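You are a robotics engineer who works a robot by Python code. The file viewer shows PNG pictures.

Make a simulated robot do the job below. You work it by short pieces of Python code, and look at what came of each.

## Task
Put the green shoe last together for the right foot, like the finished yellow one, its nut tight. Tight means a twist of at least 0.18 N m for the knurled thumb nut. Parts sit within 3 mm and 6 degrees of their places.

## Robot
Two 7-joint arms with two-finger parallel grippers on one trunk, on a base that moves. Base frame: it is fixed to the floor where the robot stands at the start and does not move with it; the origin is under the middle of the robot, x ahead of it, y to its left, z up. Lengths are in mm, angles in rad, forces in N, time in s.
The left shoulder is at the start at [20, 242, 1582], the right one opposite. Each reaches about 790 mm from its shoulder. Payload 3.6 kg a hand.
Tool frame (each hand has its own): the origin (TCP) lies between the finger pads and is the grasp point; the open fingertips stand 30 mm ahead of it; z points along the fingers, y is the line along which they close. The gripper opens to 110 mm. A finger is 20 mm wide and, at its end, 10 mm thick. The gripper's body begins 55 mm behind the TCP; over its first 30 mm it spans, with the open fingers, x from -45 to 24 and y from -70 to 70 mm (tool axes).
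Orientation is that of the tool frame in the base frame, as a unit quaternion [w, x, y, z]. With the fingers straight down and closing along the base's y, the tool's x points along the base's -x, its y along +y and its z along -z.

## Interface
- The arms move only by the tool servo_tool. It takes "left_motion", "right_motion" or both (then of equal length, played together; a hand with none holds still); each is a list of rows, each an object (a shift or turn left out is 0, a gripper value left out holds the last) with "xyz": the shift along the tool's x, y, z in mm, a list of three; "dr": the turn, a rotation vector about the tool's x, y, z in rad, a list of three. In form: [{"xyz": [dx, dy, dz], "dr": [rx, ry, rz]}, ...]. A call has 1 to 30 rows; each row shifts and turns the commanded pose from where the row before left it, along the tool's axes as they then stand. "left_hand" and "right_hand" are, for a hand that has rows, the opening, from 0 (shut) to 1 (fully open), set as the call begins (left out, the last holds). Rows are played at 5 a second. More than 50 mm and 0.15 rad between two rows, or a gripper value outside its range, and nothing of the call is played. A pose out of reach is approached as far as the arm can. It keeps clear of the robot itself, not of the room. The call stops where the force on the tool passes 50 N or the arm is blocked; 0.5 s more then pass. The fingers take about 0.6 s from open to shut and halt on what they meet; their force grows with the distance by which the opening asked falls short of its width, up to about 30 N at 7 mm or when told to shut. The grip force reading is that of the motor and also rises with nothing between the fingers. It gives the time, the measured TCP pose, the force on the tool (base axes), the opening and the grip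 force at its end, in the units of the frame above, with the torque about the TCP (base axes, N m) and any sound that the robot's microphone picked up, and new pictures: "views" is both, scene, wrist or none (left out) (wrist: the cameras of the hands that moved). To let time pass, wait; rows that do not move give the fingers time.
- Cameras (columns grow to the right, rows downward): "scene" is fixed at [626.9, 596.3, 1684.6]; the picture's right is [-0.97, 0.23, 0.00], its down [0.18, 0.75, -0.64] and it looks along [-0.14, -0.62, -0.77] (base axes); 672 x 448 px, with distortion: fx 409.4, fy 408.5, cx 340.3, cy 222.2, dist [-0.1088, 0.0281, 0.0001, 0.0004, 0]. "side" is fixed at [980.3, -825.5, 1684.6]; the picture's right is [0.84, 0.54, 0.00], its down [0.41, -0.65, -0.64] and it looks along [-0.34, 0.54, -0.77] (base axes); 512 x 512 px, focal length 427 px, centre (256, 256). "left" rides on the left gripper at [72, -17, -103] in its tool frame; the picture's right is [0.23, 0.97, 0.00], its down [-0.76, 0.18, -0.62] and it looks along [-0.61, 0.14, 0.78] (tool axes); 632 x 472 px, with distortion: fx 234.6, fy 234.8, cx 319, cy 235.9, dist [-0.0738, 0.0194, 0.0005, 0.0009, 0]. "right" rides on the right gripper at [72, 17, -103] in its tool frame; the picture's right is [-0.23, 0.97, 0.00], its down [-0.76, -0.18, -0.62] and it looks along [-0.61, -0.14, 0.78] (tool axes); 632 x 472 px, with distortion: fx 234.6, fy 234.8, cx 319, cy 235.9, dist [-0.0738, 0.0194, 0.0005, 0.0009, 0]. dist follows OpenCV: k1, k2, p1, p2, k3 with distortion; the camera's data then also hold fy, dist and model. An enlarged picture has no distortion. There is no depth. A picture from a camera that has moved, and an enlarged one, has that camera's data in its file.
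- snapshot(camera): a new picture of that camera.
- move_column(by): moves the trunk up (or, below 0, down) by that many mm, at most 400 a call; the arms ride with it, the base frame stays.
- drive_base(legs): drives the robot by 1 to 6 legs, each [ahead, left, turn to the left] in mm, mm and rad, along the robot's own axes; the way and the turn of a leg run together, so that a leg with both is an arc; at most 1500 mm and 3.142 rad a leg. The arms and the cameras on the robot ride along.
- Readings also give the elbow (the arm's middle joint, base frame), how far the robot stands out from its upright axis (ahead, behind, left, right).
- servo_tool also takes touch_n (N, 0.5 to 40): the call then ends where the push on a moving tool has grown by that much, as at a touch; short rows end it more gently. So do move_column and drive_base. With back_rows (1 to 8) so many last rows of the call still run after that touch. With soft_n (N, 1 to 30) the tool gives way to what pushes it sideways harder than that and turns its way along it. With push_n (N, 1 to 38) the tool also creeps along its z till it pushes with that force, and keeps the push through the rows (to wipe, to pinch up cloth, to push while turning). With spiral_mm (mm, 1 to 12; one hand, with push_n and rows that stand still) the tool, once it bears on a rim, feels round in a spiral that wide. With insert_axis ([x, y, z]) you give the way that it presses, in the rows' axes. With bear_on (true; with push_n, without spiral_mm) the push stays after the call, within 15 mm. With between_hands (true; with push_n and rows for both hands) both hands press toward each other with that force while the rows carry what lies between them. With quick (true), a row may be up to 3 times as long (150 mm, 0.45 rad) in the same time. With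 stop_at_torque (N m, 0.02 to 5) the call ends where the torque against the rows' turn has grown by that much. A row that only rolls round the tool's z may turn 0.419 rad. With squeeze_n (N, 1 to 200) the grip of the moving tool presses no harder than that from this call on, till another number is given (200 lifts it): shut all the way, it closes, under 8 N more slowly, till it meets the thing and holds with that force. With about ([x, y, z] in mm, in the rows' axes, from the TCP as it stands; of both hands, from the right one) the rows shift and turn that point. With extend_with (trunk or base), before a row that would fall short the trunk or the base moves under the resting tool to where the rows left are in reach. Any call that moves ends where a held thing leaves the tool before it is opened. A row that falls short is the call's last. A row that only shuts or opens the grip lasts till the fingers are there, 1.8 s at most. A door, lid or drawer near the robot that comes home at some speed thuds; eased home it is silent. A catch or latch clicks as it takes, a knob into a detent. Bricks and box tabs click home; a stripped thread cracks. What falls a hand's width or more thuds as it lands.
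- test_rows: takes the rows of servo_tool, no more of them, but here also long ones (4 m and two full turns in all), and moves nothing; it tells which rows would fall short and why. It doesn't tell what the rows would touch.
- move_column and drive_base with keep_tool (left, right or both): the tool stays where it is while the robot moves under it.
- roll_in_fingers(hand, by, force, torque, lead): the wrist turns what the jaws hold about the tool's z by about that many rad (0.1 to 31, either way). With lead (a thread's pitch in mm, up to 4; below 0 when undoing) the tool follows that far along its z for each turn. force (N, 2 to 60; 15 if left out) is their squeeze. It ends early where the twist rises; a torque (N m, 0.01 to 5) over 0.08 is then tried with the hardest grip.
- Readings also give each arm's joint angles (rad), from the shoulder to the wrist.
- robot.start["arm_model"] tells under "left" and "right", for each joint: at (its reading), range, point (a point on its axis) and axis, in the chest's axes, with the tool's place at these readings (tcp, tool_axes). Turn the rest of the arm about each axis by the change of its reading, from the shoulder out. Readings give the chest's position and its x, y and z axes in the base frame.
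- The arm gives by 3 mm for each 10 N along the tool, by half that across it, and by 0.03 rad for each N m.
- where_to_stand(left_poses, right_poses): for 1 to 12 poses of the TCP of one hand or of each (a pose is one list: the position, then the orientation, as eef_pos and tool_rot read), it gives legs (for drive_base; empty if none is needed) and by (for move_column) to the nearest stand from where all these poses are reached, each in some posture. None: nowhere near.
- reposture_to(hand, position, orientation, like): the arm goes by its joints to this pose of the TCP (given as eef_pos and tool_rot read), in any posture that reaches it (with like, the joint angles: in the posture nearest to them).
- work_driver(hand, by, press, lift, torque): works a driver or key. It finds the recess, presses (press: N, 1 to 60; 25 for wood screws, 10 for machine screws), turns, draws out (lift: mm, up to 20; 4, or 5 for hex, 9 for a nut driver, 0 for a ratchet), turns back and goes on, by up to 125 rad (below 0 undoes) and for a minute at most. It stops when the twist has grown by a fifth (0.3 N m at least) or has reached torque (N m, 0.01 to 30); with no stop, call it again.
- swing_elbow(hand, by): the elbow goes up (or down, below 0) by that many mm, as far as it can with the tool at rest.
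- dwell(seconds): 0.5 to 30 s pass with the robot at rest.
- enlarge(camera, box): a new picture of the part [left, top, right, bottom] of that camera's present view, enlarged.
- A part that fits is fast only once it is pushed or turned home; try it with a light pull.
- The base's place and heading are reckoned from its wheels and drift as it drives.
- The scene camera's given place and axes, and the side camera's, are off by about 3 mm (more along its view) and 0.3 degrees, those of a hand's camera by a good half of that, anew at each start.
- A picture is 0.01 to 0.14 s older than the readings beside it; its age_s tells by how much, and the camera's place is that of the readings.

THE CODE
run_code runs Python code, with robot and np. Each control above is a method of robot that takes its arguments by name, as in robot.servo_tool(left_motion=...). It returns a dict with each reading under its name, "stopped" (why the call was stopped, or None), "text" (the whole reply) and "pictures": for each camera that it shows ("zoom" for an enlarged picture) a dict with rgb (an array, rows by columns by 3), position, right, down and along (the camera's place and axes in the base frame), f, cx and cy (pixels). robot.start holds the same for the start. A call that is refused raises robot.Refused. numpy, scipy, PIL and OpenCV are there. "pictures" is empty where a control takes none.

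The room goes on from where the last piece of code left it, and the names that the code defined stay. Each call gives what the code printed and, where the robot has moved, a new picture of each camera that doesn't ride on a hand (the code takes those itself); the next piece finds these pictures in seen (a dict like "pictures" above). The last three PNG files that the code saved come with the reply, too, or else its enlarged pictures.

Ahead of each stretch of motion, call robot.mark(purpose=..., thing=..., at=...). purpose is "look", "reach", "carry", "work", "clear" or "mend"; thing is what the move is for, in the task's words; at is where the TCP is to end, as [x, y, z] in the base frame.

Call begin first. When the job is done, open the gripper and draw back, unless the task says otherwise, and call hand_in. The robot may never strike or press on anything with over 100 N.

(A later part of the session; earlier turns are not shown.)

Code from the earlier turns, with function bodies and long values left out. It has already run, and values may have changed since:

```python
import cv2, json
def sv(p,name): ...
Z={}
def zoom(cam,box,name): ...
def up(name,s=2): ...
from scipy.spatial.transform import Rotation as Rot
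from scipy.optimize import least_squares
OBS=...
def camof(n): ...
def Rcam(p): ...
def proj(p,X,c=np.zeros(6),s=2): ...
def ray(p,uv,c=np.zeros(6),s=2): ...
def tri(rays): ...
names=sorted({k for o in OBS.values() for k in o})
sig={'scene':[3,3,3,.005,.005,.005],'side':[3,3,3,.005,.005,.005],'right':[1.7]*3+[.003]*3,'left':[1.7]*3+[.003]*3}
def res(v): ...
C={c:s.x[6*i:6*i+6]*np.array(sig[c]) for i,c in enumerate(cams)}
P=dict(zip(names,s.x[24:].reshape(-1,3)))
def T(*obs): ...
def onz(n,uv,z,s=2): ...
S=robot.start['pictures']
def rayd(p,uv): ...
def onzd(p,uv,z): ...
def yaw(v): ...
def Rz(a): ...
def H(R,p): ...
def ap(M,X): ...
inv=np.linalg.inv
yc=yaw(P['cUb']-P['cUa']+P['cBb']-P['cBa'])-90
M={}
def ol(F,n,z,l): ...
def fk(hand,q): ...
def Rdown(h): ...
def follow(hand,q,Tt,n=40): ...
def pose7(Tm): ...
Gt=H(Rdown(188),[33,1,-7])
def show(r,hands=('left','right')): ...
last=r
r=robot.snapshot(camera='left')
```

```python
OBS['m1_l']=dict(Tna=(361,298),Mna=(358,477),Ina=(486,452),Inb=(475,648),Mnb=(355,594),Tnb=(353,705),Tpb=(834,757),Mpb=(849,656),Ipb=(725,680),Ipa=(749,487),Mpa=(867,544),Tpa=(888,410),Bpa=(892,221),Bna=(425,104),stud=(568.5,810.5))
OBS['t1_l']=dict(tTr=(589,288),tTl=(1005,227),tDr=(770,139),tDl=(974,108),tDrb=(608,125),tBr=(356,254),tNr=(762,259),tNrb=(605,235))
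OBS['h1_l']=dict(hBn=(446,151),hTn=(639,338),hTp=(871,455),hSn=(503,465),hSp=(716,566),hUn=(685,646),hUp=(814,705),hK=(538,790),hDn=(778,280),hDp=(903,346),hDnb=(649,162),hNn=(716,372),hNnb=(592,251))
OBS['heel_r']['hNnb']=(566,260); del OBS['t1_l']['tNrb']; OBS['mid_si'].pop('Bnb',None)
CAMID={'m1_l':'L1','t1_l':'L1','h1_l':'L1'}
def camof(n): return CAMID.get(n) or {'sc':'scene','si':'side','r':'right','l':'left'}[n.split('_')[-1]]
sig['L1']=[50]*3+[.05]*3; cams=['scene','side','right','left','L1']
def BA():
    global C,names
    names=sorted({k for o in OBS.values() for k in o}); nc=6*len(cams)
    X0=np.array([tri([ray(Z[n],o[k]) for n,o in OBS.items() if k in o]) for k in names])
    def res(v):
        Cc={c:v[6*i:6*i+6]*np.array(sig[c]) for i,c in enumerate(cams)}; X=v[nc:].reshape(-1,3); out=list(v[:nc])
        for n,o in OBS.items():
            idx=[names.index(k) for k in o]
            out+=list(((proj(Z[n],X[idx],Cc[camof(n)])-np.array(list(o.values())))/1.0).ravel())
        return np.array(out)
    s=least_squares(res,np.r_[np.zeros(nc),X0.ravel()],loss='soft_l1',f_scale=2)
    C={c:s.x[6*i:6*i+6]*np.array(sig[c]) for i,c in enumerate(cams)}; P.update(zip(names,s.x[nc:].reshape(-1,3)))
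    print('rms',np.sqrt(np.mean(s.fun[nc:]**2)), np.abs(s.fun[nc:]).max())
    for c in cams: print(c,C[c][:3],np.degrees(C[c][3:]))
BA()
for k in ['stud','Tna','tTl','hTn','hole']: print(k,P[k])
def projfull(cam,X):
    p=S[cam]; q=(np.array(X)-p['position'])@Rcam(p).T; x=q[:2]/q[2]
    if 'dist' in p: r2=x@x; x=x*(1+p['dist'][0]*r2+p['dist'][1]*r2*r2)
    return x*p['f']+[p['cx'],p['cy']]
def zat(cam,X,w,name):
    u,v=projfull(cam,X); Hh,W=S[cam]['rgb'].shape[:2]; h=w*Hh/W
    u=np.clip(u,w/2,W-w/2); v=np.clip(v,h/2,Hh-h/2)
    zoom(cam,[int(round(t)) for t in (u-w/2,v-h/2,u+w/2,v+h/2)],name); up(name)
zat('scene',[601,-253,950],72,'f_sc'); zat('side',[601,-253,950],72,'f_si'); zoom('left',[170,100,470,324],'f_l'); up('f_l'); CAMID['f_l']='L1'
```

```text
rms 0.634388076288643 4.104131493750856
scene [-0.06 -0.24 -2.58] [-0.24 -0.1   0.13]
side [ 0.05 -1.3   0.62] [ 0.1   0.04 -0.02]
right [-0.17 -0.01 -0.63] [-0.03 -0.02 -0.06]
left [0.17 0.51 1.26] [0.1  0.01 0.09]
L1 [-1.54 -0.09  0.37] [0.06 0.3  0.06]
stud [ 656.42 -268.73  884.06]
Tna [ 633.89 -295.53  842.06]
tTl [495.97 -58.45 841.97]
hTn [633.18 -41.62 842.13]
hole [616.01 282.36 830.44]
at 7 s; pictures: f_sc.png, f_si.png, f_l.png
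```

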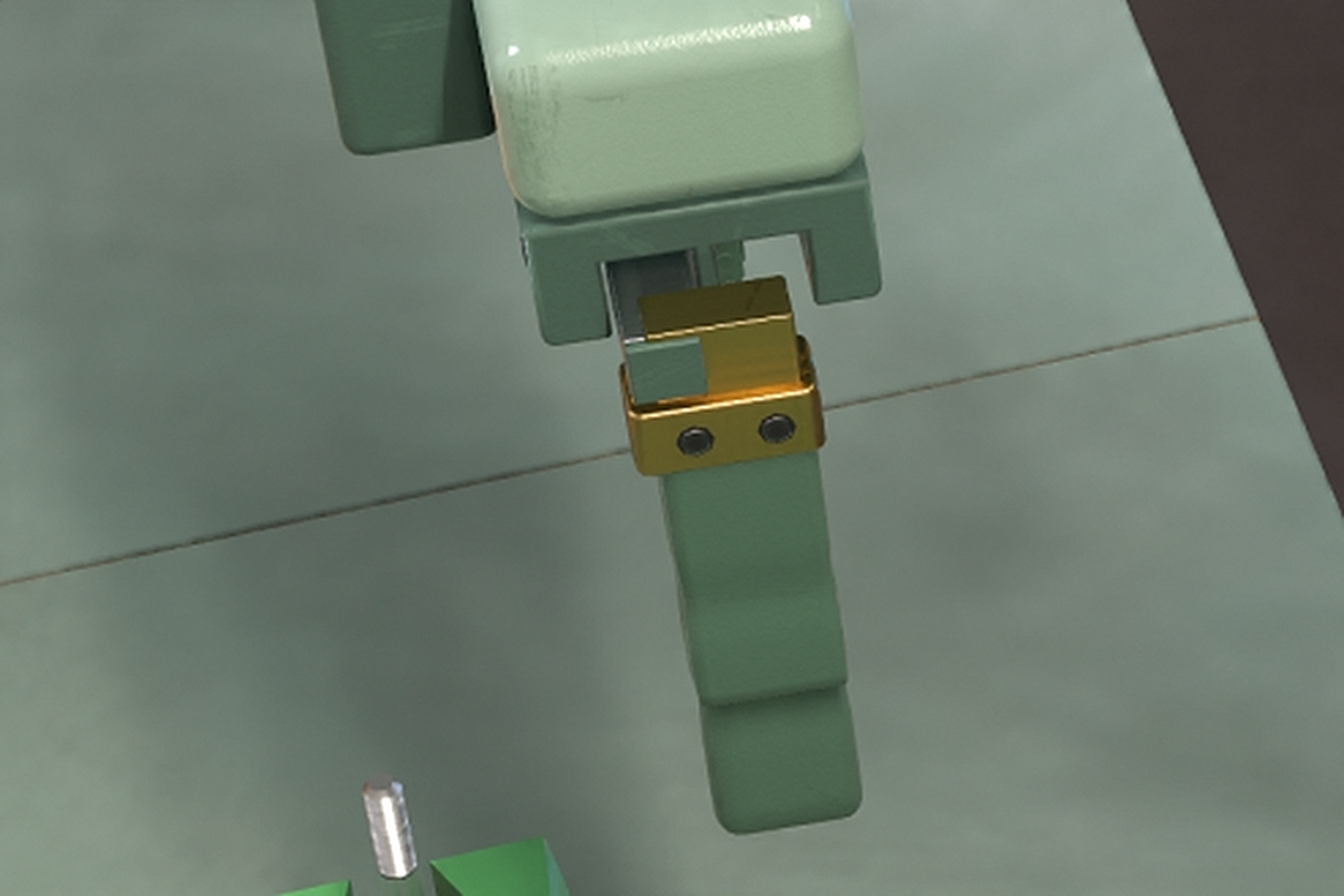

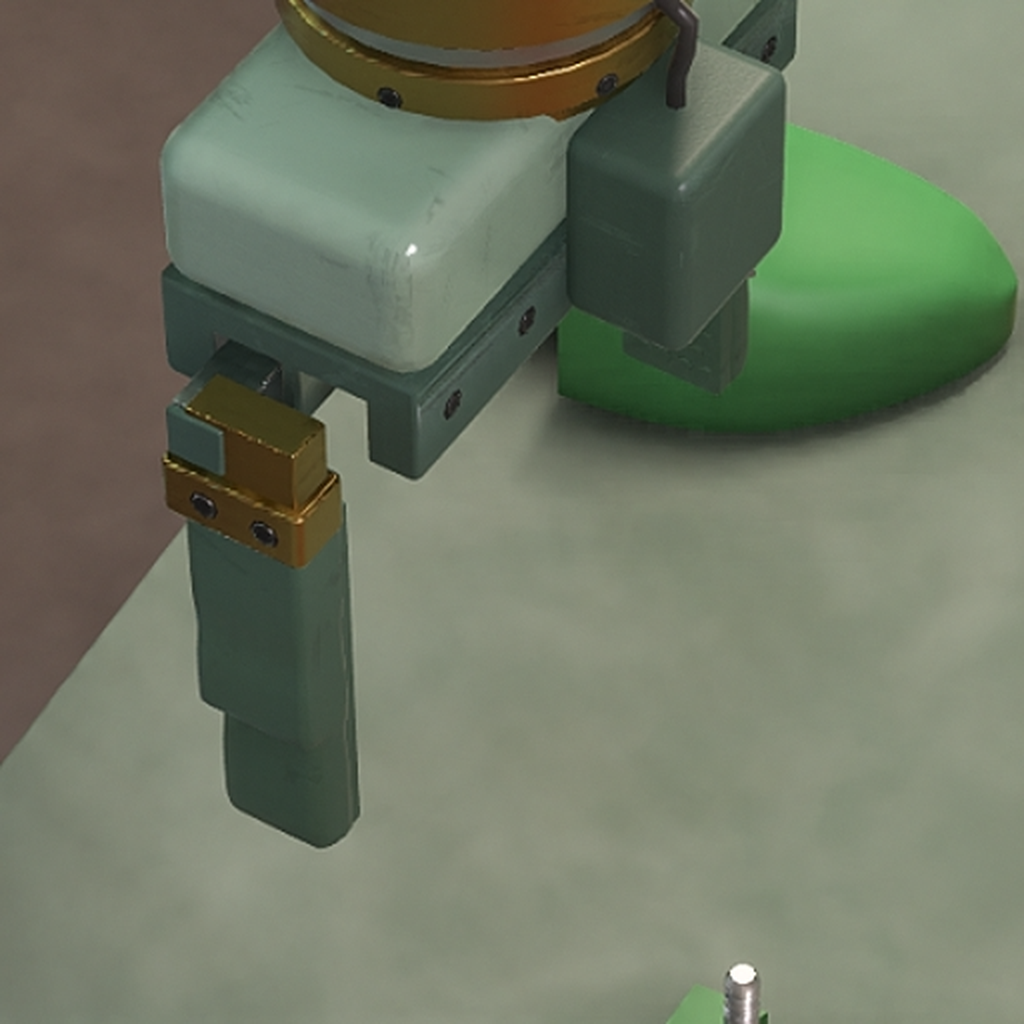

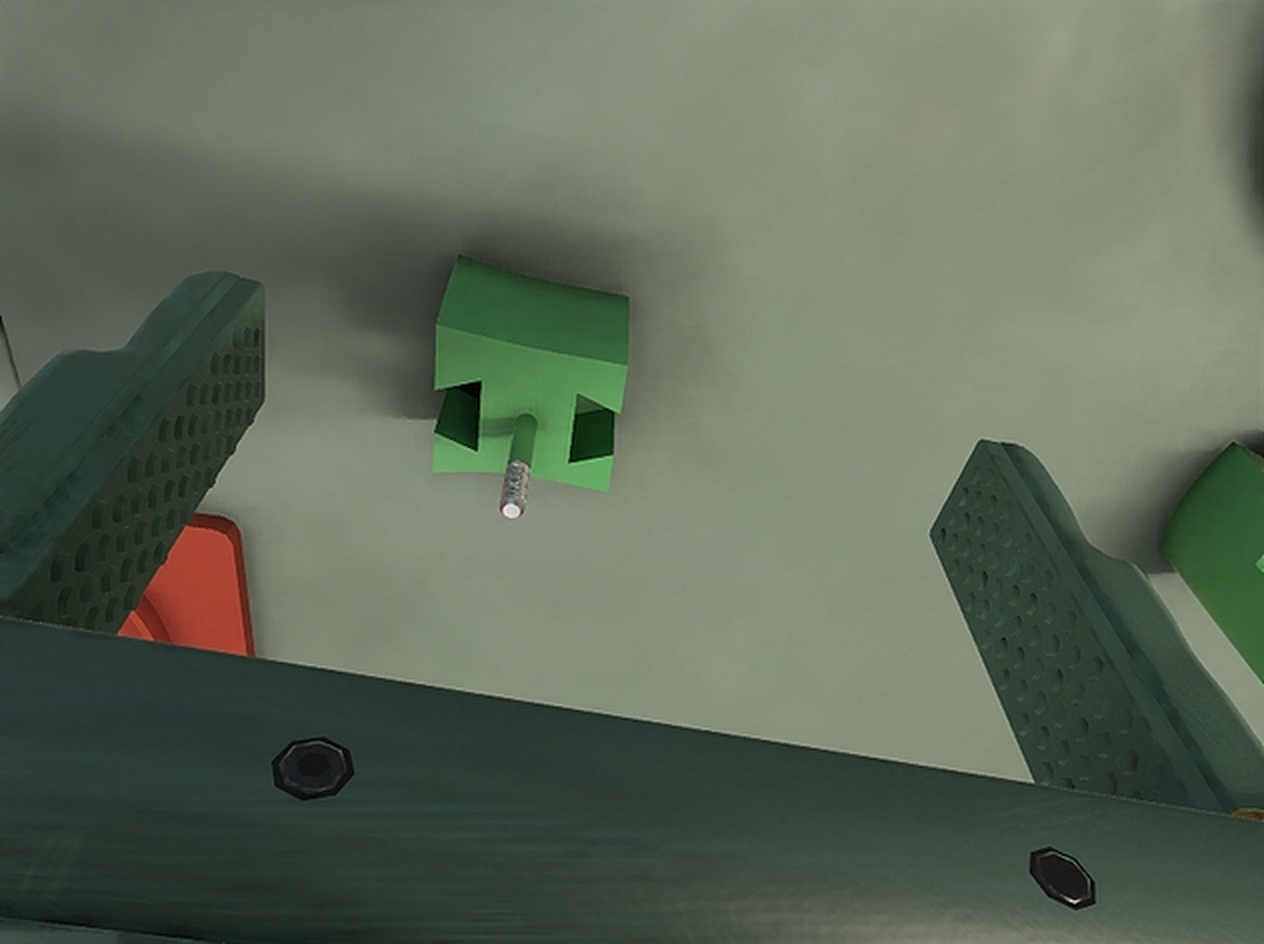

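```python
def tool(r,h):
    q=r[h+'_tool_rot']; return H(Rot.from_quat([q[1],q[2],q[3],q[0]]).as_matrix(),np.array(r[h+'_eef_pos'],float))
def dH(v): return H(Rot.from_rotvec(v[3:6]).as_matrix(),v[:3])
def vH(Mx): return np.r_[Mx[:3,3],np.degrees(Rot.from_matrix(Mx[:3,:3]).as_rotvec())]
def camH(p,c=np.zeros(6)): return H((Rcam(p)@Rot.from_rotvec(c[3:]).as_matrix().T).T,p['position']+c[:3])
T0=tool(last,'left')
def rf(v):
    Tt=T0@dH(v); a,b,c,w=v[6:]; o=54.9
    L=[('f_sc',(695,441),(-a,b,-c)),('f_sc',(777,428),(a,b,-c)),('f_si',(204,506),(a,-b,-c)),('f_si',(264,534),(-a,-b,-c)),
       ('f_l',(263,283),(w,-o,29.7)),('f_l',(265,400),(-w,-o,29.7)),('f_l',(981,440),(w,o,29.7)),('f_l',(930,535),(-w,o,29.7)),('f_si',(720,393),(-w,o,29.7)),('f_si',(359,815),(-w,-o,29.7))]
    return np.r_[np.concatenate([proj(Z[n],ap(Tt,X),C[camof(n)])-uv for n,uv,X in L])/1.5, v[3:6]/0.005]
s=least_squares(rf,np.r_[np.zeros(6),5,70,45,10]); print(s.x, np.degrees(s.x[3:6]), s.fun)
Ttrue=T0@dH(s.x); print(Ttrue[:3,3]-T0[:3,3])
HE={'left':inv(Ttrue)@camH(Z['f_l'],C['L1'])}; print(HE['left'])
OFF={'left':Ttrue[:3,3]-T0[:3,3]}
# refreshed frames
yb=yaw(P['Tnb']-P['Tna']+P['Tpb']-P['Tpa'])-90
mn=(P['Mna']+P['Mnb'])/2; mp=(P['Mpa']+P['Mpb'])/2; yb=(yb+yaw(mn-mp))/2
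Fb=H(Rz(yb),(mn+mp)/2)
yt=yaw(P['tTl']-P['tTr'])-90; Ft=H(Rz(yt),(P['tTl']+P['tTr'])/2); o=ap(inv(Ft),(P['tDl']+P['tDr']+P['tDlb']+P['tDrb'])/4); Ft[:3,3]=ap(Ft,[0,o[1],0])
yh=yaw(P['hTn']-P['hTp'])-90; Fh=H(Rz(yh),(P['hTn']+P['hTp'])/2); o=ap(inv(Fh),(P['hDn']+P['hDp']+P['hDnb']+P['hDpb'])/4); Fh[:3,3]=ap(Fh,[0,o[1],0])
Fc=H(Rz(yc),P['hole']-[0,0,28]); print(yb,yt,yh)
for k in P:
    F=Fc if k[0]=='c' or k=='hole' else Ft if k[0]=='t' else Fh if k[0]=='h' else Fb
    M[k]=ap(inv(F),P[k])
print({k:v.round(2).tolist() for k,v in M.items()})
from scipy.interpolate import BSpline
def path(T0,T1,via=(),v=200,w=0.65,turn=(0,1),n=None):
    """smooth path (B-spline through control points 'via'), eased; returns poses"""
    cp=np.array([T0[:3,3],*via,T1[:3,3]],float); k=min(2,len(cp)-1)
    kn=np.r_[[0]*k,np.linspace(0,1,len(cp)-k+1),[1]*k]; X=BSpline(kn,cp,k)(np.linspace(0,1,400))
    sl=np.r_[0,np.cumsum(np.linalg.norm(np.diff(X,axis=0),axis=1))]; u=sl/sl[-1] if sl[-1]>1e-6 else np.linspace(0,1,400)
    rv=Rot.from_matrix(T1[:3,:3]@T0[:3,:3].T).as_rotvec(); f=np.clip((u-turn[0])/(turn[1]-turn[0]),0,1); f=0.5*f+0.5*f*f*(3-2*f)
    tt=np.r_[0,np.cumsum(np.maximum(np.diff(sl)/v,np.diff(f)*np.linalg.norm(rv)/w)+1e-9)]
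    n=n or max(1,int(np.ceil(tt[-1]*5))+(2 if tt[-1]>.2 else 0)); st=np.ones(n)
    if n>=5: st[[0,-1]]=.35; st[[1,-2]]=.75
    elif n>=3: st[[0,-1]]=.5
    ts=np.cumsum(st)/st.sum()*tt[-1]
    return [H(Rot.from_rotvec(rv*np.interp(t,tt,f)).as_matrix()@T0[:3,:3],[np.interp(t,tt,X[:,i]) for i in range(3)]) for t in ts]
def rows(T0,Ts):
    out=[]
    for Tn in Ts:
        D=inv(T0)@Tn; out.append({'xyz':[float(x) for x in D[:3,3]],'dr':[float(x) for x in Rot.from_matrix(D[:3,:3]).as_rotvec()]}); T0=Tn
    return out
def sh(Tm,d): Tm=Tm.copy(); Tm[:3,3]+=np.array(d,float); return Tm
Tg=sh(Ft@Gt,-OFF['left']); Ta=Tg.copy(); Ta[2,3]=964
rw=rows(T0,path(T0,Ta)); print(len(rw),robot.test_rows(left_motion=rw)['text'])
```

```text
[ 3.54 -1.82 -3.04 -0.    0.    0.    5.51 70.61 46.99  9.81] [-0.1   0.2   0.25] [ 0.25 -0.54 -0.03 -0.38 -0.05  0.32  0.15  0.78  2.76 -0.52  1.5   1.72 -2.37 -0.7  -3.21  0.57 -2.95  0.92  0.68 -4.55 -0.34  0.69  0.87]
[-3.52 -1.84  3.04]
[[   0.23   -0.76   -0.61   71.19]
 [   0.97    0.18    0.15  -16.77]
 [  -0.     -0.62    0.78 -100.71]
 [   0.      0.      0.      1.  ]]
-84.93323567412574 21.169283390918622 -192.29644752125967
{'Bna': [24.63, -28.66, -39.61], 'Bnb': [24.7, 23.26, -40.07], 'Bpa': [-24.79, -23.37, -39.64], 'Bpb': [-24.62, 21.21, -40.05], 'Ina': [12.65, -10.9, 0.07], 'Inb': [12.72, 10.94, 0.03], 'Ipa': [-12.62, -10.99, 0.19], 'Ipb': [-12.69, 10.9, 0.13], 'Mna': [24.75, -6.51, 0.03], 'Mnb': [24.76, 6.54, -0.11], 'Mpa': [-24.78, -6.53, 0.08], 'Mpb': [-24.74, 6.51, -0.01], 'Tna': [24.68, -24.88, -0.01], 'Tnb': [24.71, 19.65, -0.11], 'Tpa': [-24.8, -20.81, -0.03], 'Tpb': [-24.79, 18.8, -0.02], 'cBb': [-44.49, 17.84, -0.74], 'cUa': [-44.77, -10.61, 28.09], 'cUb': [-44.74, 10.31, 27.96], 'hBn': [-0.04, 21.24, -39.49], 'hBp': [-0.05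, -23.24, -39.66], 'hDn': [12.2, 10.41, -0.52], 'hDnb': [12.3, 10.47, -25.93], 'hDp': [12.25, -10.37, -0.49], 'hDpb': [12.22, -10.51, -25.91], 'hK': [-45.55, -0.17, 23.04], 'hNn': [0.51, 5.98, -0.4], 'hNp': [0.62, -6.16, -0.37], 'hSn': [-19.85, 17.81, 0.14], 'hSp': [-19.75, -18.33, 0.2], 'hTn': [0.0, 18.72, 0.08], 'hTp': [0.0, -20.69, -0.08], 'hUn': [-19.97, 10.25, 28.09], 'hUp': [-19.94, -10.74, 28.1], 'hole': [0.0, 0.0, 28.0], 'stud': [-0.03, -0.07, 41.99], 'tBl': [0.2, 23.27, -40.42], 'tBr': [0.02, -28.77, -39.08], 'tDl': [-12.17, 10.44, -0.36], 'tDlb': [-12.2, 10.39, -26.06], 'tDr': [-12.17, -10.32, -0.4], 'tDrb': [-12.2, -10.51, -26.01], 'tNl': [-0.58, 5.98, -0.36], 'tNr': [-0.46, -6.05, -0.21], 'tTl': [0.0, 19.7, -0.06], 'tTr': [0.0, -24.94, 0.06], 'cBa': [-44.55, -18.26, -0.04], 'hNnb': [0.35, 6.1, -25.98]}
8 every row is in reach
at 7 s; pictures: scene, side
```

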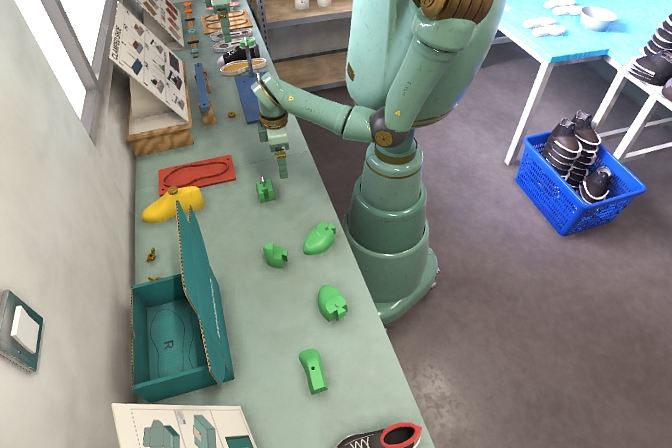

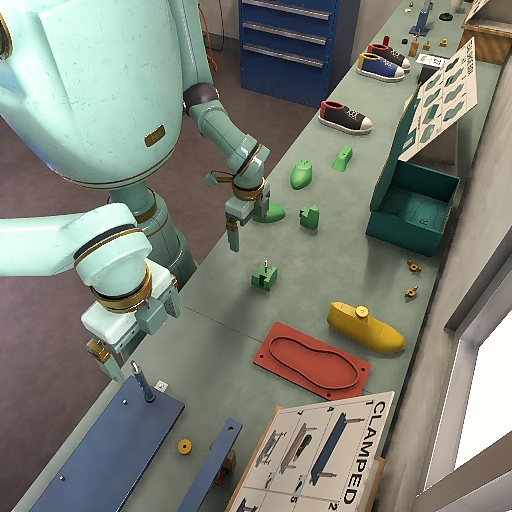

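```python
robot.mark(purpose='reach',thing='right toe part of the green shoe last',at=Tg[:3,3].tolist())
r=robot.servo_tool(left_motion=rw,left_hand=86/110); show(r,['left']); last=r; print(Ta[:3,3])
if not r['stopped'] and np.linalg.norm(np.array(r['left_eef_pos'])-Ta[:3,3])<6:
    r=robot.move_column(by=-78,keep_tool='right'); show(r); last=r
def zhand(h,X,w,name):
    Cm=sh(tool(last,h),OFF[h])@HE[h]; p=S[h]; q=ap(inv(Cm),X); x=q[:2]/q[2]; r2=x@x; x=x*(1+p['dist'][0]*r2+p['dist'][1]*r2*r2)
    u,v=x*p['f']+[p['cx'],p['cy']]; hh=w*472/632; u=np.clip(u,w/2,632-w/2); v=np.clip(v,hh/2,472-hh/2)
    zoom(h,[int(round(t)) for t in (u-w/2,v-hh/2,u+w/2,v+hh/2)],name); up(name)
zhand('left',ap(Ft,[10,0,-10]),260,'t2_l'); zat('scene',ap(Ft,[30,0,20]),90,'t2_sc'); zat('side',ap(Ft,[30,0,20]),70,'t2_si')
```

```text
t 9.3 stopped None chest [261.4, -296.8, 1424.2]
left [537.4, -63.3, 962.0] [-0.001 -0.253  0.967 -0.001] F [0.2, -0.1, -1.3] T [0.02, 0.0, 0.01] open 85.9 grip 0.1 
   q [-0.157, 0.14, -0.134, 1.998, 0.937, -2.265, 1.51] elbow [254.1, -15.0, 1112.2]
["left joints allow a turn about the tool's z of: [5.061, -0.698]"]
[537.02 -62.13 964.  ]
t 11.1 stopped None chest [270.4, -296.1, 1345.0]
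left [537.2, -63.3, 885.1] [-0.001 -0.253  0.967 -0.001] F [0.0, 0.3, 0.2] T [-0.03, 0.02, 0.01] open 85.9 grip 0.0 
   q [-0.164, 0.15, -0.136, 2.035, 0.946, -2.272, 1.524] elbow [255.4, -11.4, 1035.2]
right [692.9, -659.4, 1155.2] [ 0.001 -0.003  1.     0.   ] F [-0.2, -0.8, -0.3] T [0.01, 0.05, -0.01] open 109.7 grip 0.1 
   q [1.267, 1.126, -1.126, 1.801, 2.199, -2.147, 1.379] elbow [448.4, -808.8, 1305.7]
at 11 s; pictures: scene, side, t2_l.png, t2_sc.png, t2_si.png
```

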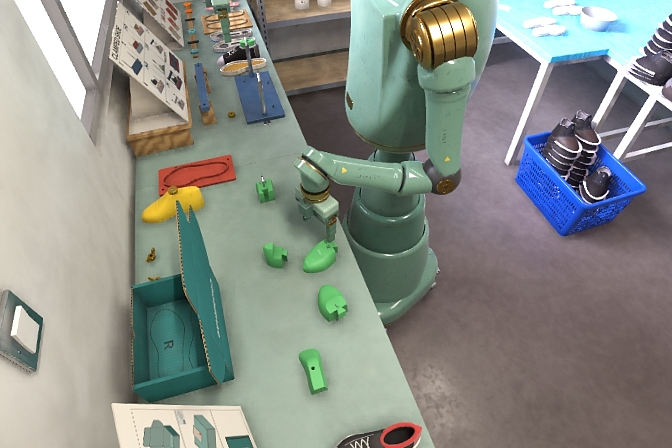

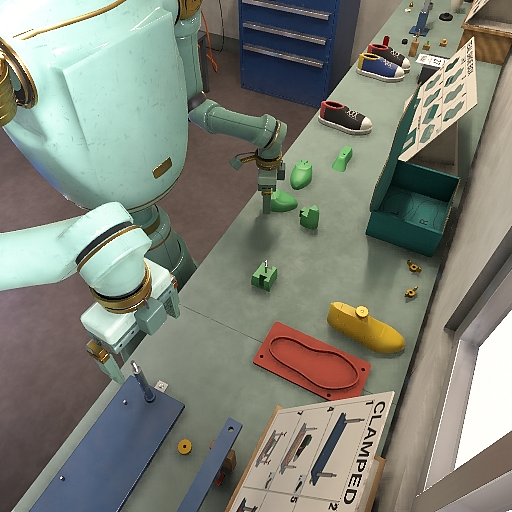

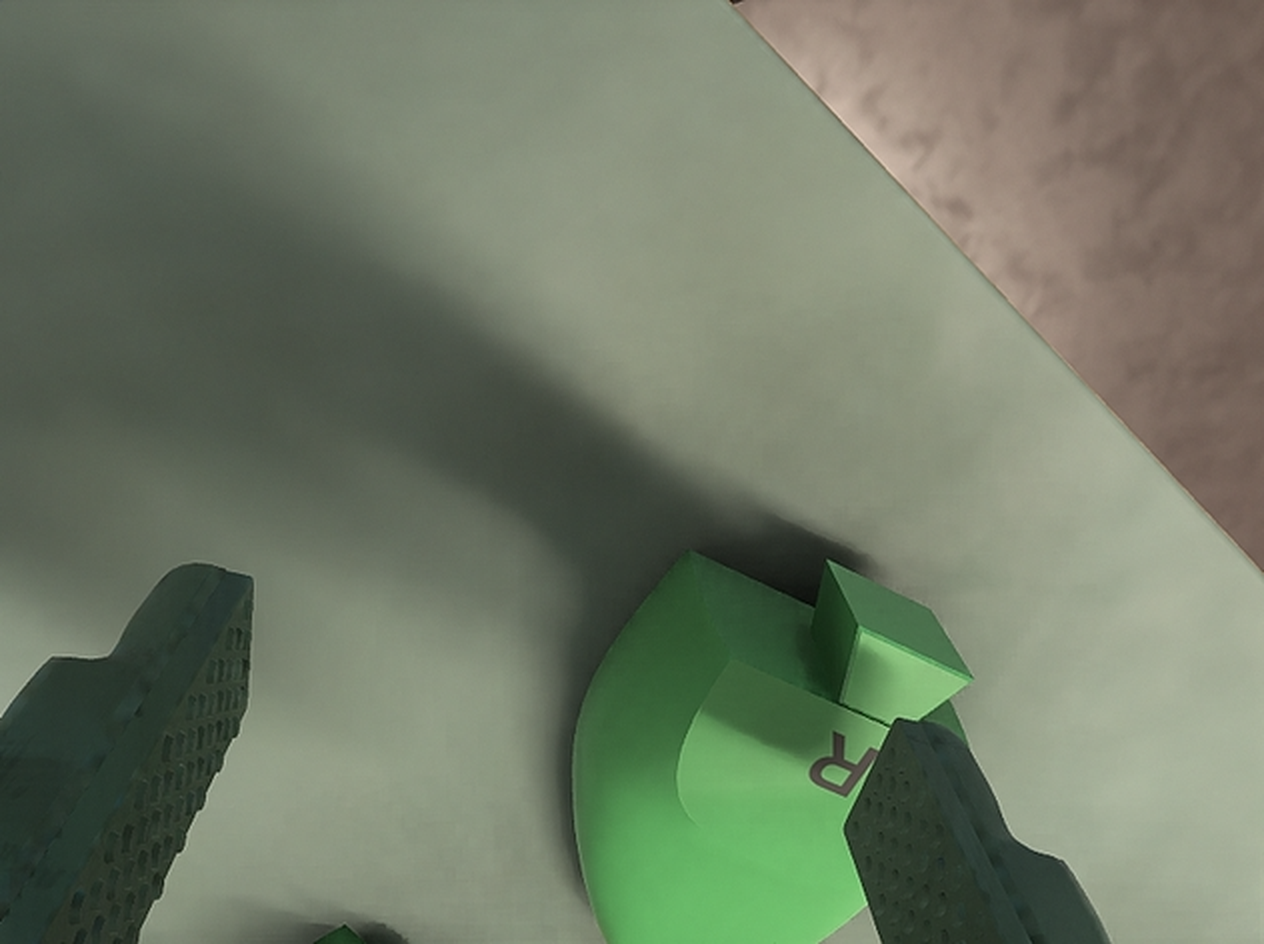

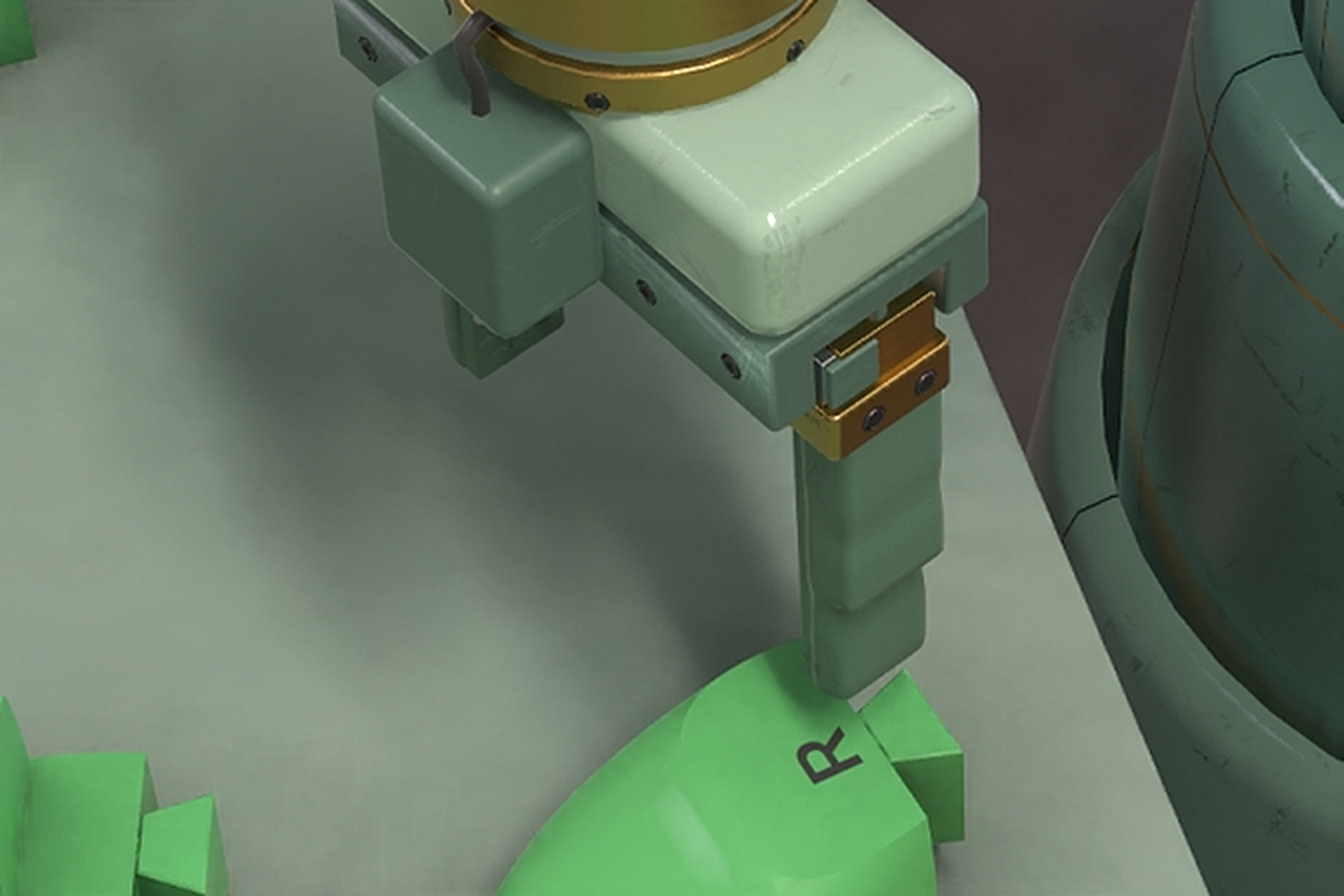

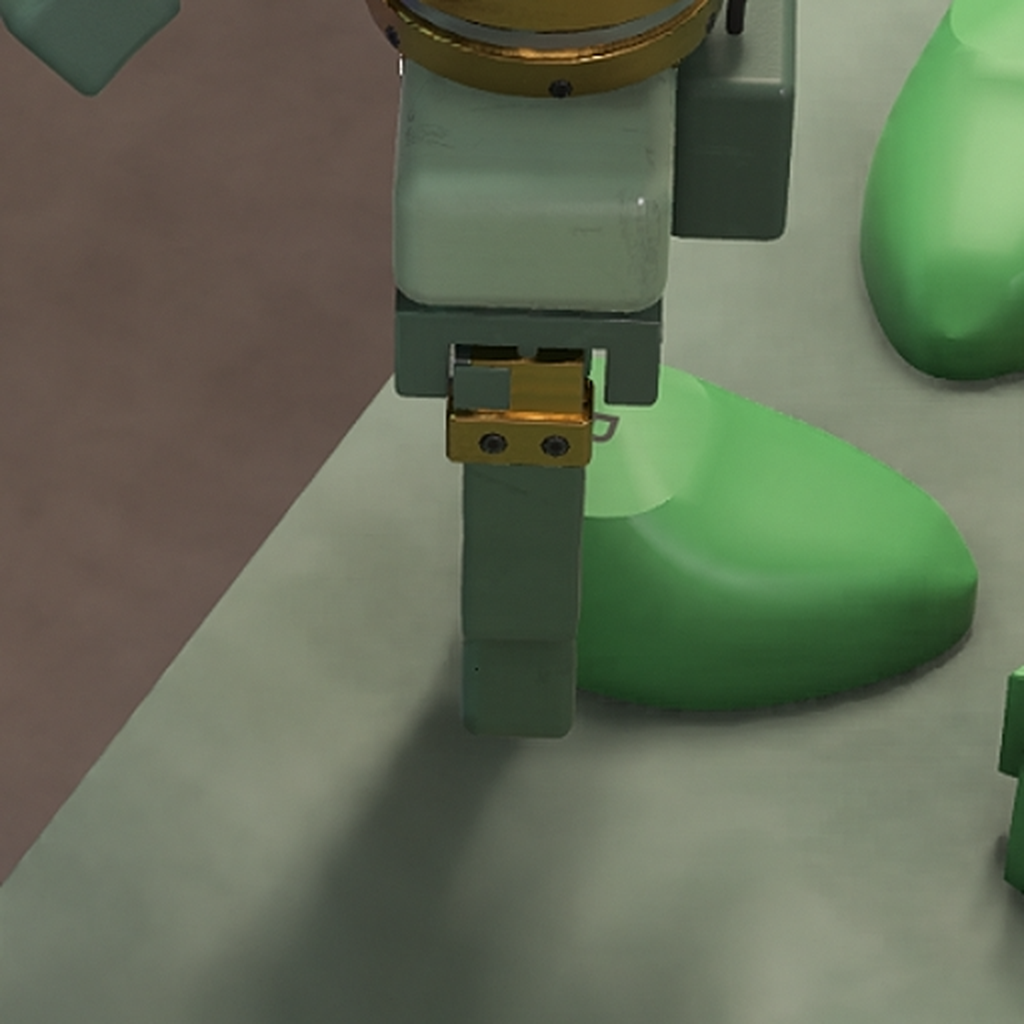

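```python
for n,cam,box in [('mid_sc','scene',[235,168,295,208]),('heel_sc','scene',[246,235,306,275]),('cov_sc','scene',[272,343,356,399]),('nut_sc','scene',[213,103,249,127]),('yel_sc','scene',[135,178,213,230])]:
    p=robot.enlarge(camera=cam,box=box)['pictures']['zoom']
    g=lambda a:(a[...,1].astype('f4')-a[...,2].astype('f4'))
    print(n,cv2.phaseCorrelate(g(Z[n]['rgb']),g(p['rgb'])))
zoom('scene',[290,237,350,277],'t3_sc'); up('t3_sc'); zhand('left',ap(Ft,[30,42,-10]),200,'t3_l'); zoom('side',[255,178,303,226],'t3_si'); up('t3_si')
```

```text
mid_sc ((0.5055815080044113, 0.007574535049826636), 0.8509185391147441)
heel_sc ((0.5152171060196338, 0.032510364314788376), 0.7341890538596322)
cov_sc ((0.4901028412463688, 0.004727302481541074), 0.9808162442933385)
nut_sc ((0.48441868998372684, 0.003678439457985405), 0.9055149659710165)
yel_sc ((0.5026721031524062, 0.00631292042319842), 1.093663981722608)
at 11 s; pictures: t3_sc.png, t3_l.png, t3_si.png
```

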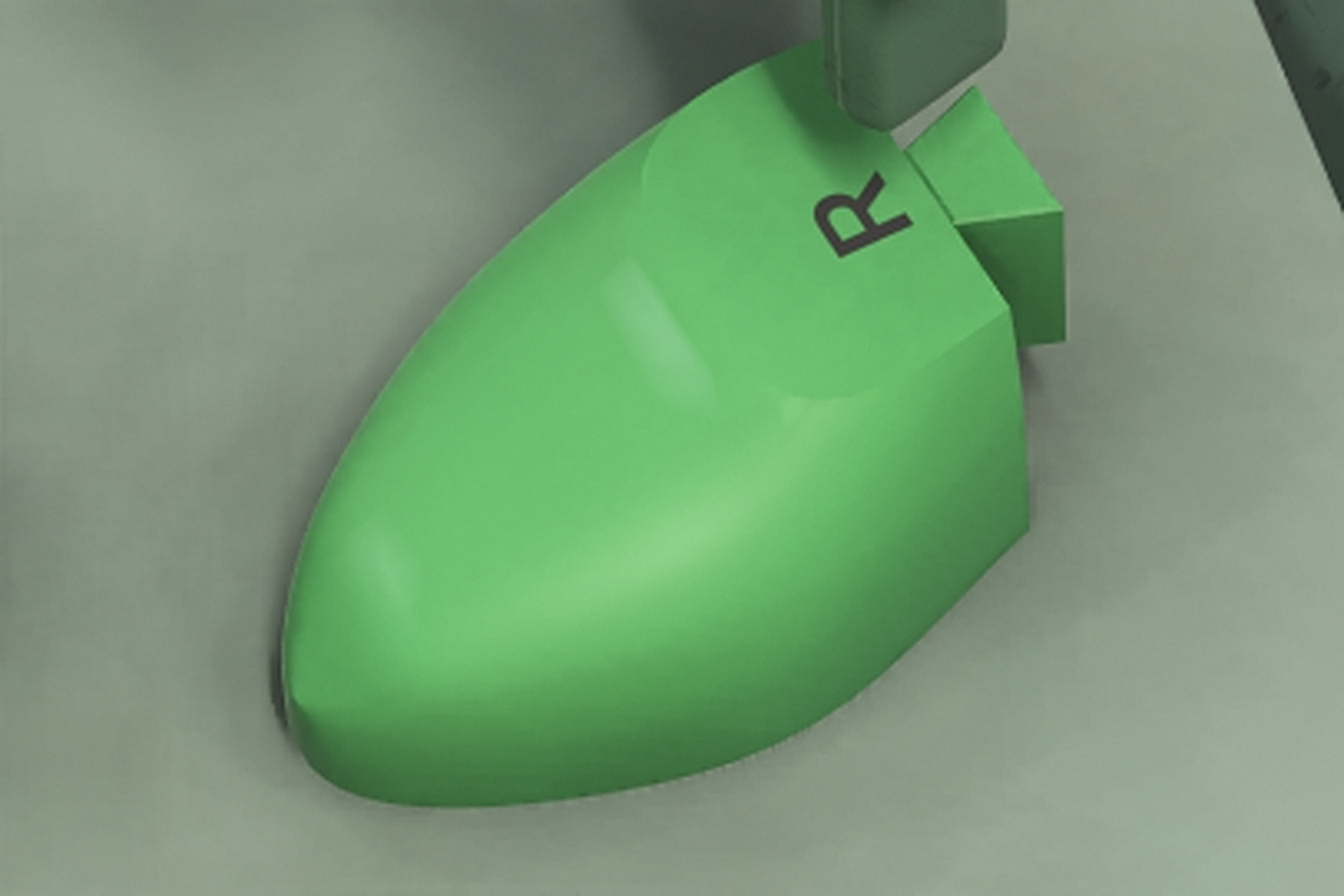

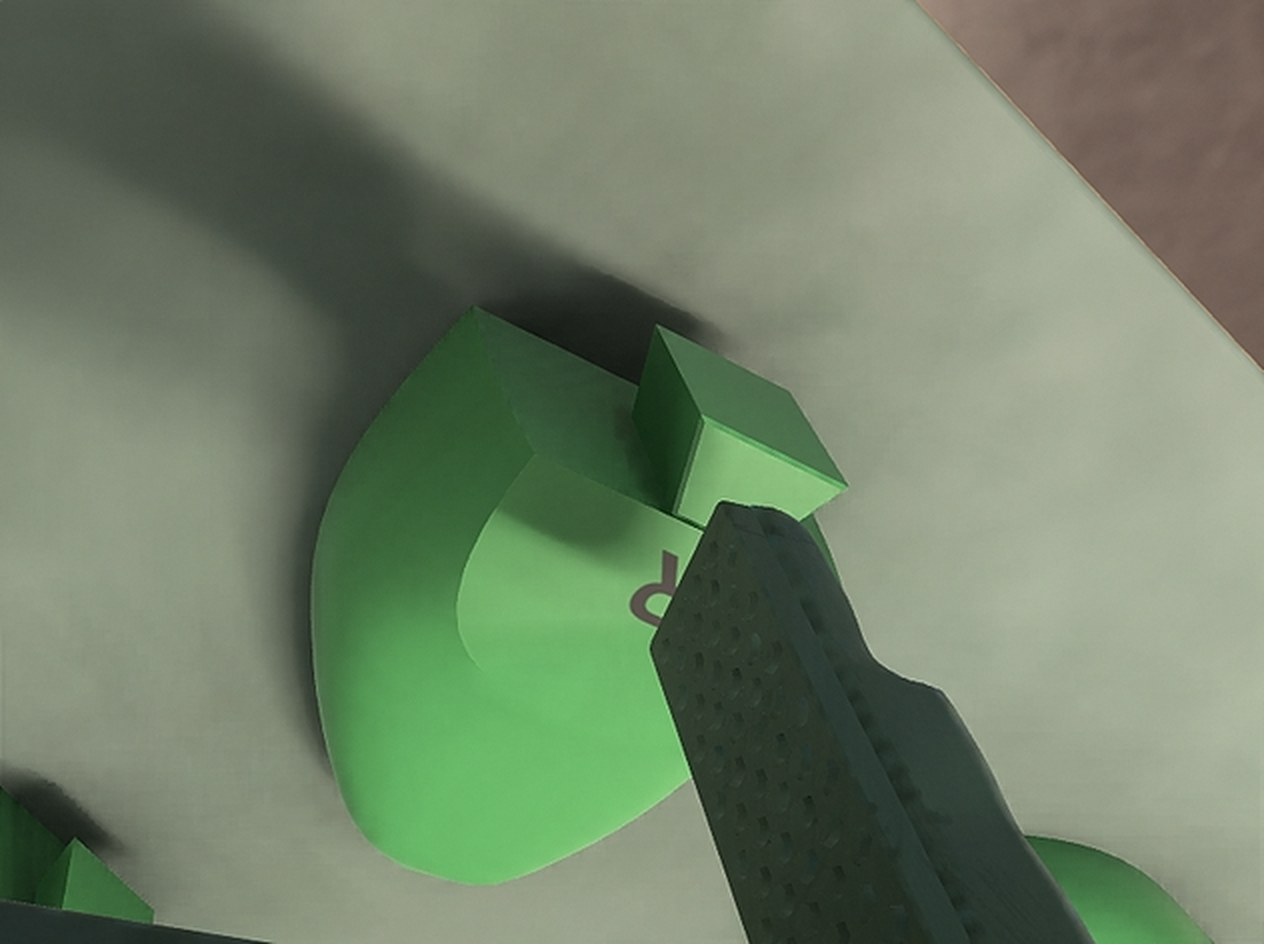

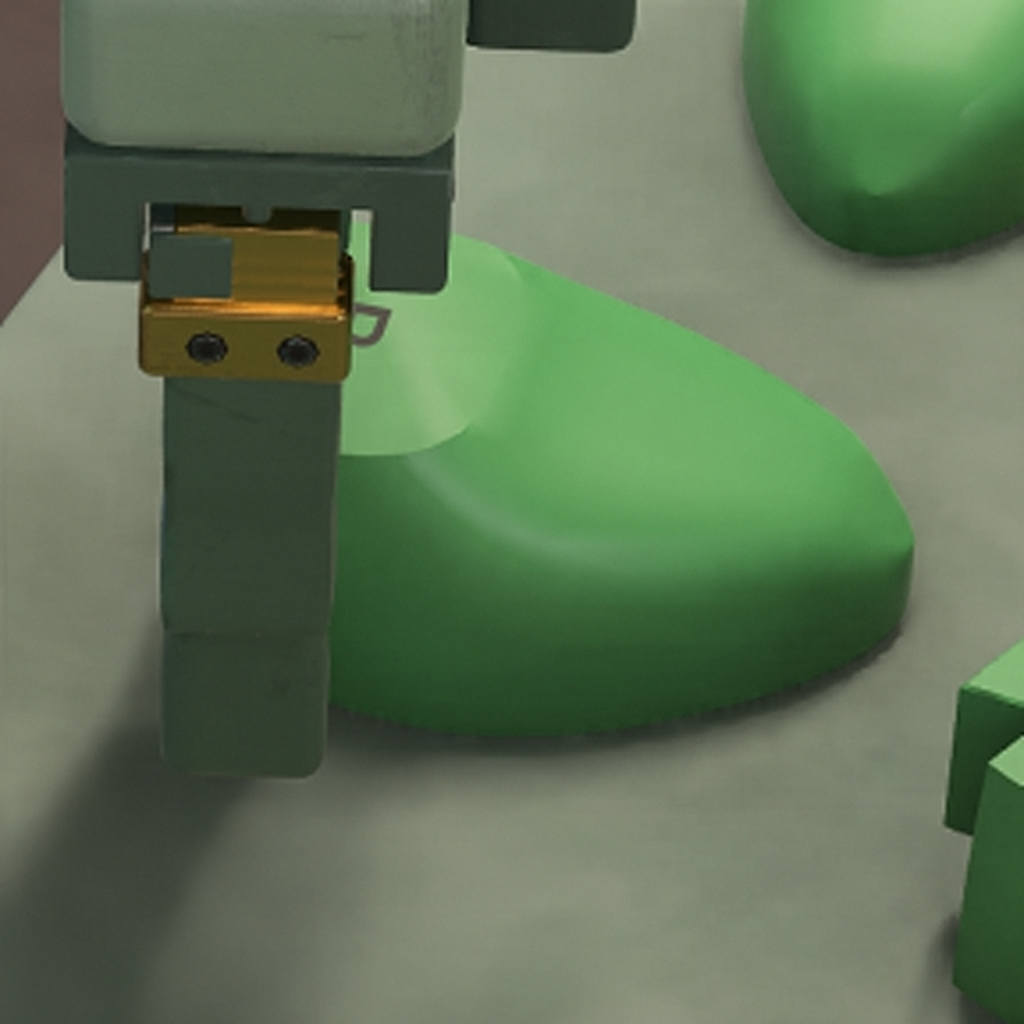

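```python
def projC(p,Cm,X,s=2):
    q=np.atleast_2d(ap(inv(Cm),X)); return np.squeeze(np.stack([p['f']*q[:,0]/q[:,2]+p['cx'],p['f']*q[:,1]/q[:,2]+p['cy']],1)*s)
CH={c:camH(S[c],C[c]) for c in ['scene','side']}
def pres(n,Cm,F,o): return (np.atleast_2d(projC(Z[n],Cm,ap(F,np.array([M[k] for k in o]))))-np.array(list(o.values()))).ravel()
def planar(v): return H(Rz(v[2]),[v[0],v[1],0])
o1=dict(tTl=(1009,306),tDr=(974,86),tDl=(1062,210),tDlb=(1065,341),tBl=(1029,530),tNr=(908,151),tNl=(956,223))
s=least_squares(lambda v:pres('t3_sc',CH['scene'],Ft@planar(v),o1),[0,40,0]); print(s.x,s.fun); Ft0=Ft; Ft=Ft@planar(s.x); print(vH(Ft))
def setscrews(op):
    b=70.61-54.9+op/2; M.update(s1=np.array([-5.51,b,-47]),s2=np.array([5.51,b,-47]),s3=np.array([5.51,-b,-47]),s4=np.array([-5.51,-b,-47]))
setscrews(85.9)
o2=dict(tBr=(474,306),tTr=(535,453),tDrb=(657,324),tDlb=(789,391),tDr=(702,416),tDl=(849,486))
T0=tool(last,'left')
def rf(v):
    Tt=T0@dH(v); return np.r_[pres('t3_l',Tt@HE['left'],Ft,o2),pres('t2_sc',CH['scene'],Tt,dict(s1=(874,418),s2=(924,382))),pres('t3_si',CH['side'],Tt,dict(s3=(207,348),s4=(298,352)))]
s=least_squares(rf,np.zeros(6)); Ttrue=T0@dH(s.x); print(s.fun,Ttrue[:3,3]-T0[:3,3],np.degrees(s.x[3:]),Ttrue[:3,2]*57.3)
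for X in [(10,-53,30),(-10,-53,30)]: print(projC(Z['t3_si'],CH['side'],ap(Ttrue,X)))
print('L toe tip',onz('t3_si',(890,256),802))
```

```text
[29.04 53.13 -4.39] [ 1.44  1.87  1.1  -1.6   1.5  -0.57  0.18 -1.06 -0.85  2.87 -3.56 -1.57  0.15 -0.09]
[510.98 -16.79 842.03   0.     0.    16.78]
[-0.82  0.51  0.34  0.19 -0.32 -0.26  0.19 -0.19  0.71 -1.05 -0.05  0.85 -0.67 -0.09  0.94 -0.01 -0.03  0.17  0.05 -0.29] [-2.92 -0.63  4.06] [0.1  0.03 0.07] [ -0.06  -0.24 -57.3 ]
[162.22 768.72]
[318.6  775.03]
L toe tip [555.29  78.93 802.  ]
at 11 s; pictures: none, as the robot has not moved
```

```python
OFF['left']=np.array([-3.2,-1.2,3.5])
CMD={'left':Ttrue.copy()}
def go(h,T1,via=(),v=200,w=0.65,turn=(0,1),n=None,op=None,test=False,**kw):
    global last
    Ts=path(CMD[h],T1,via,v,w,turn,n); rw=rows(CMD[h],Ts)
    t=robot.test_rows(**{h+'_motion':rw})['text']
    if test or 'every row is in reach' not in t:
        print('TEST',len(rw),t); print(np.array([np.r_[x[:3,3],yaw(x[:3,0])] for x in Ts])); return None
    if op is not None: kw[h+'_hand']=op/110
    r=robot.servo_tool(**{h+'_motion':rw},**kw); last=r; show(r,[h])
    Tm=sh(tool(r,h),OFF[h]); print('   rows',len(rw),'reading - aim',Tm[:3,3]-T1[:3,3],vH(inv(T1)@Tm)[3:])
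    CMD[h]=Tm if r['stopped'] else T1.copy(); return r
def grip(h,op,n=1,**kw):
    global last
    r=robot.servo_tool(**{h+'_motion':[{}]*n,h+'_hand':op/110},**kw); last=r; show(r,[h]); return r
Tg=Ft@Gt; Tg[2,3]=835.5
robot.mark(purpose='reach',thing='right toe part of the green shoe last',at=Tg[:3,3].tolist())
p=Tg[:3,3]
r=go('left',Tg,via=[p+[0,0,53],p+[0,0,25]],v=120,turn=(0,.6))
zhand('left',ap(Ft,[10,0,-10]),260,'t4_l'); zat('scene',ap(Ft,[30,0,10]),72,'t4_sc')
```

```text
t 13.0 stopped None chest [270.3, -296.0, 1345.0]
left [543.8, -4.0, 832.3] [ 0.002 -0.214  0.977  0.003] F [0.5, -0.3, -0.7] T [-0.03, 0.0, 0.0] open 85.9 grip 0.1 
   q [-0.155, 0.298, -0.105, 1.827, 0.892, -1.939, 1.227] elbow [258.1, 32.3, 1047.5]
["left joints allow a turn about the tool's z of: [4.712, -1.222]"]
   rows 7 reading - aim [-1.69  1.1   0.3 ] [-0.29 -0.3   0.07]
at 13 s; pictures: scene, side, t4_l.png, t4_sc.png
```

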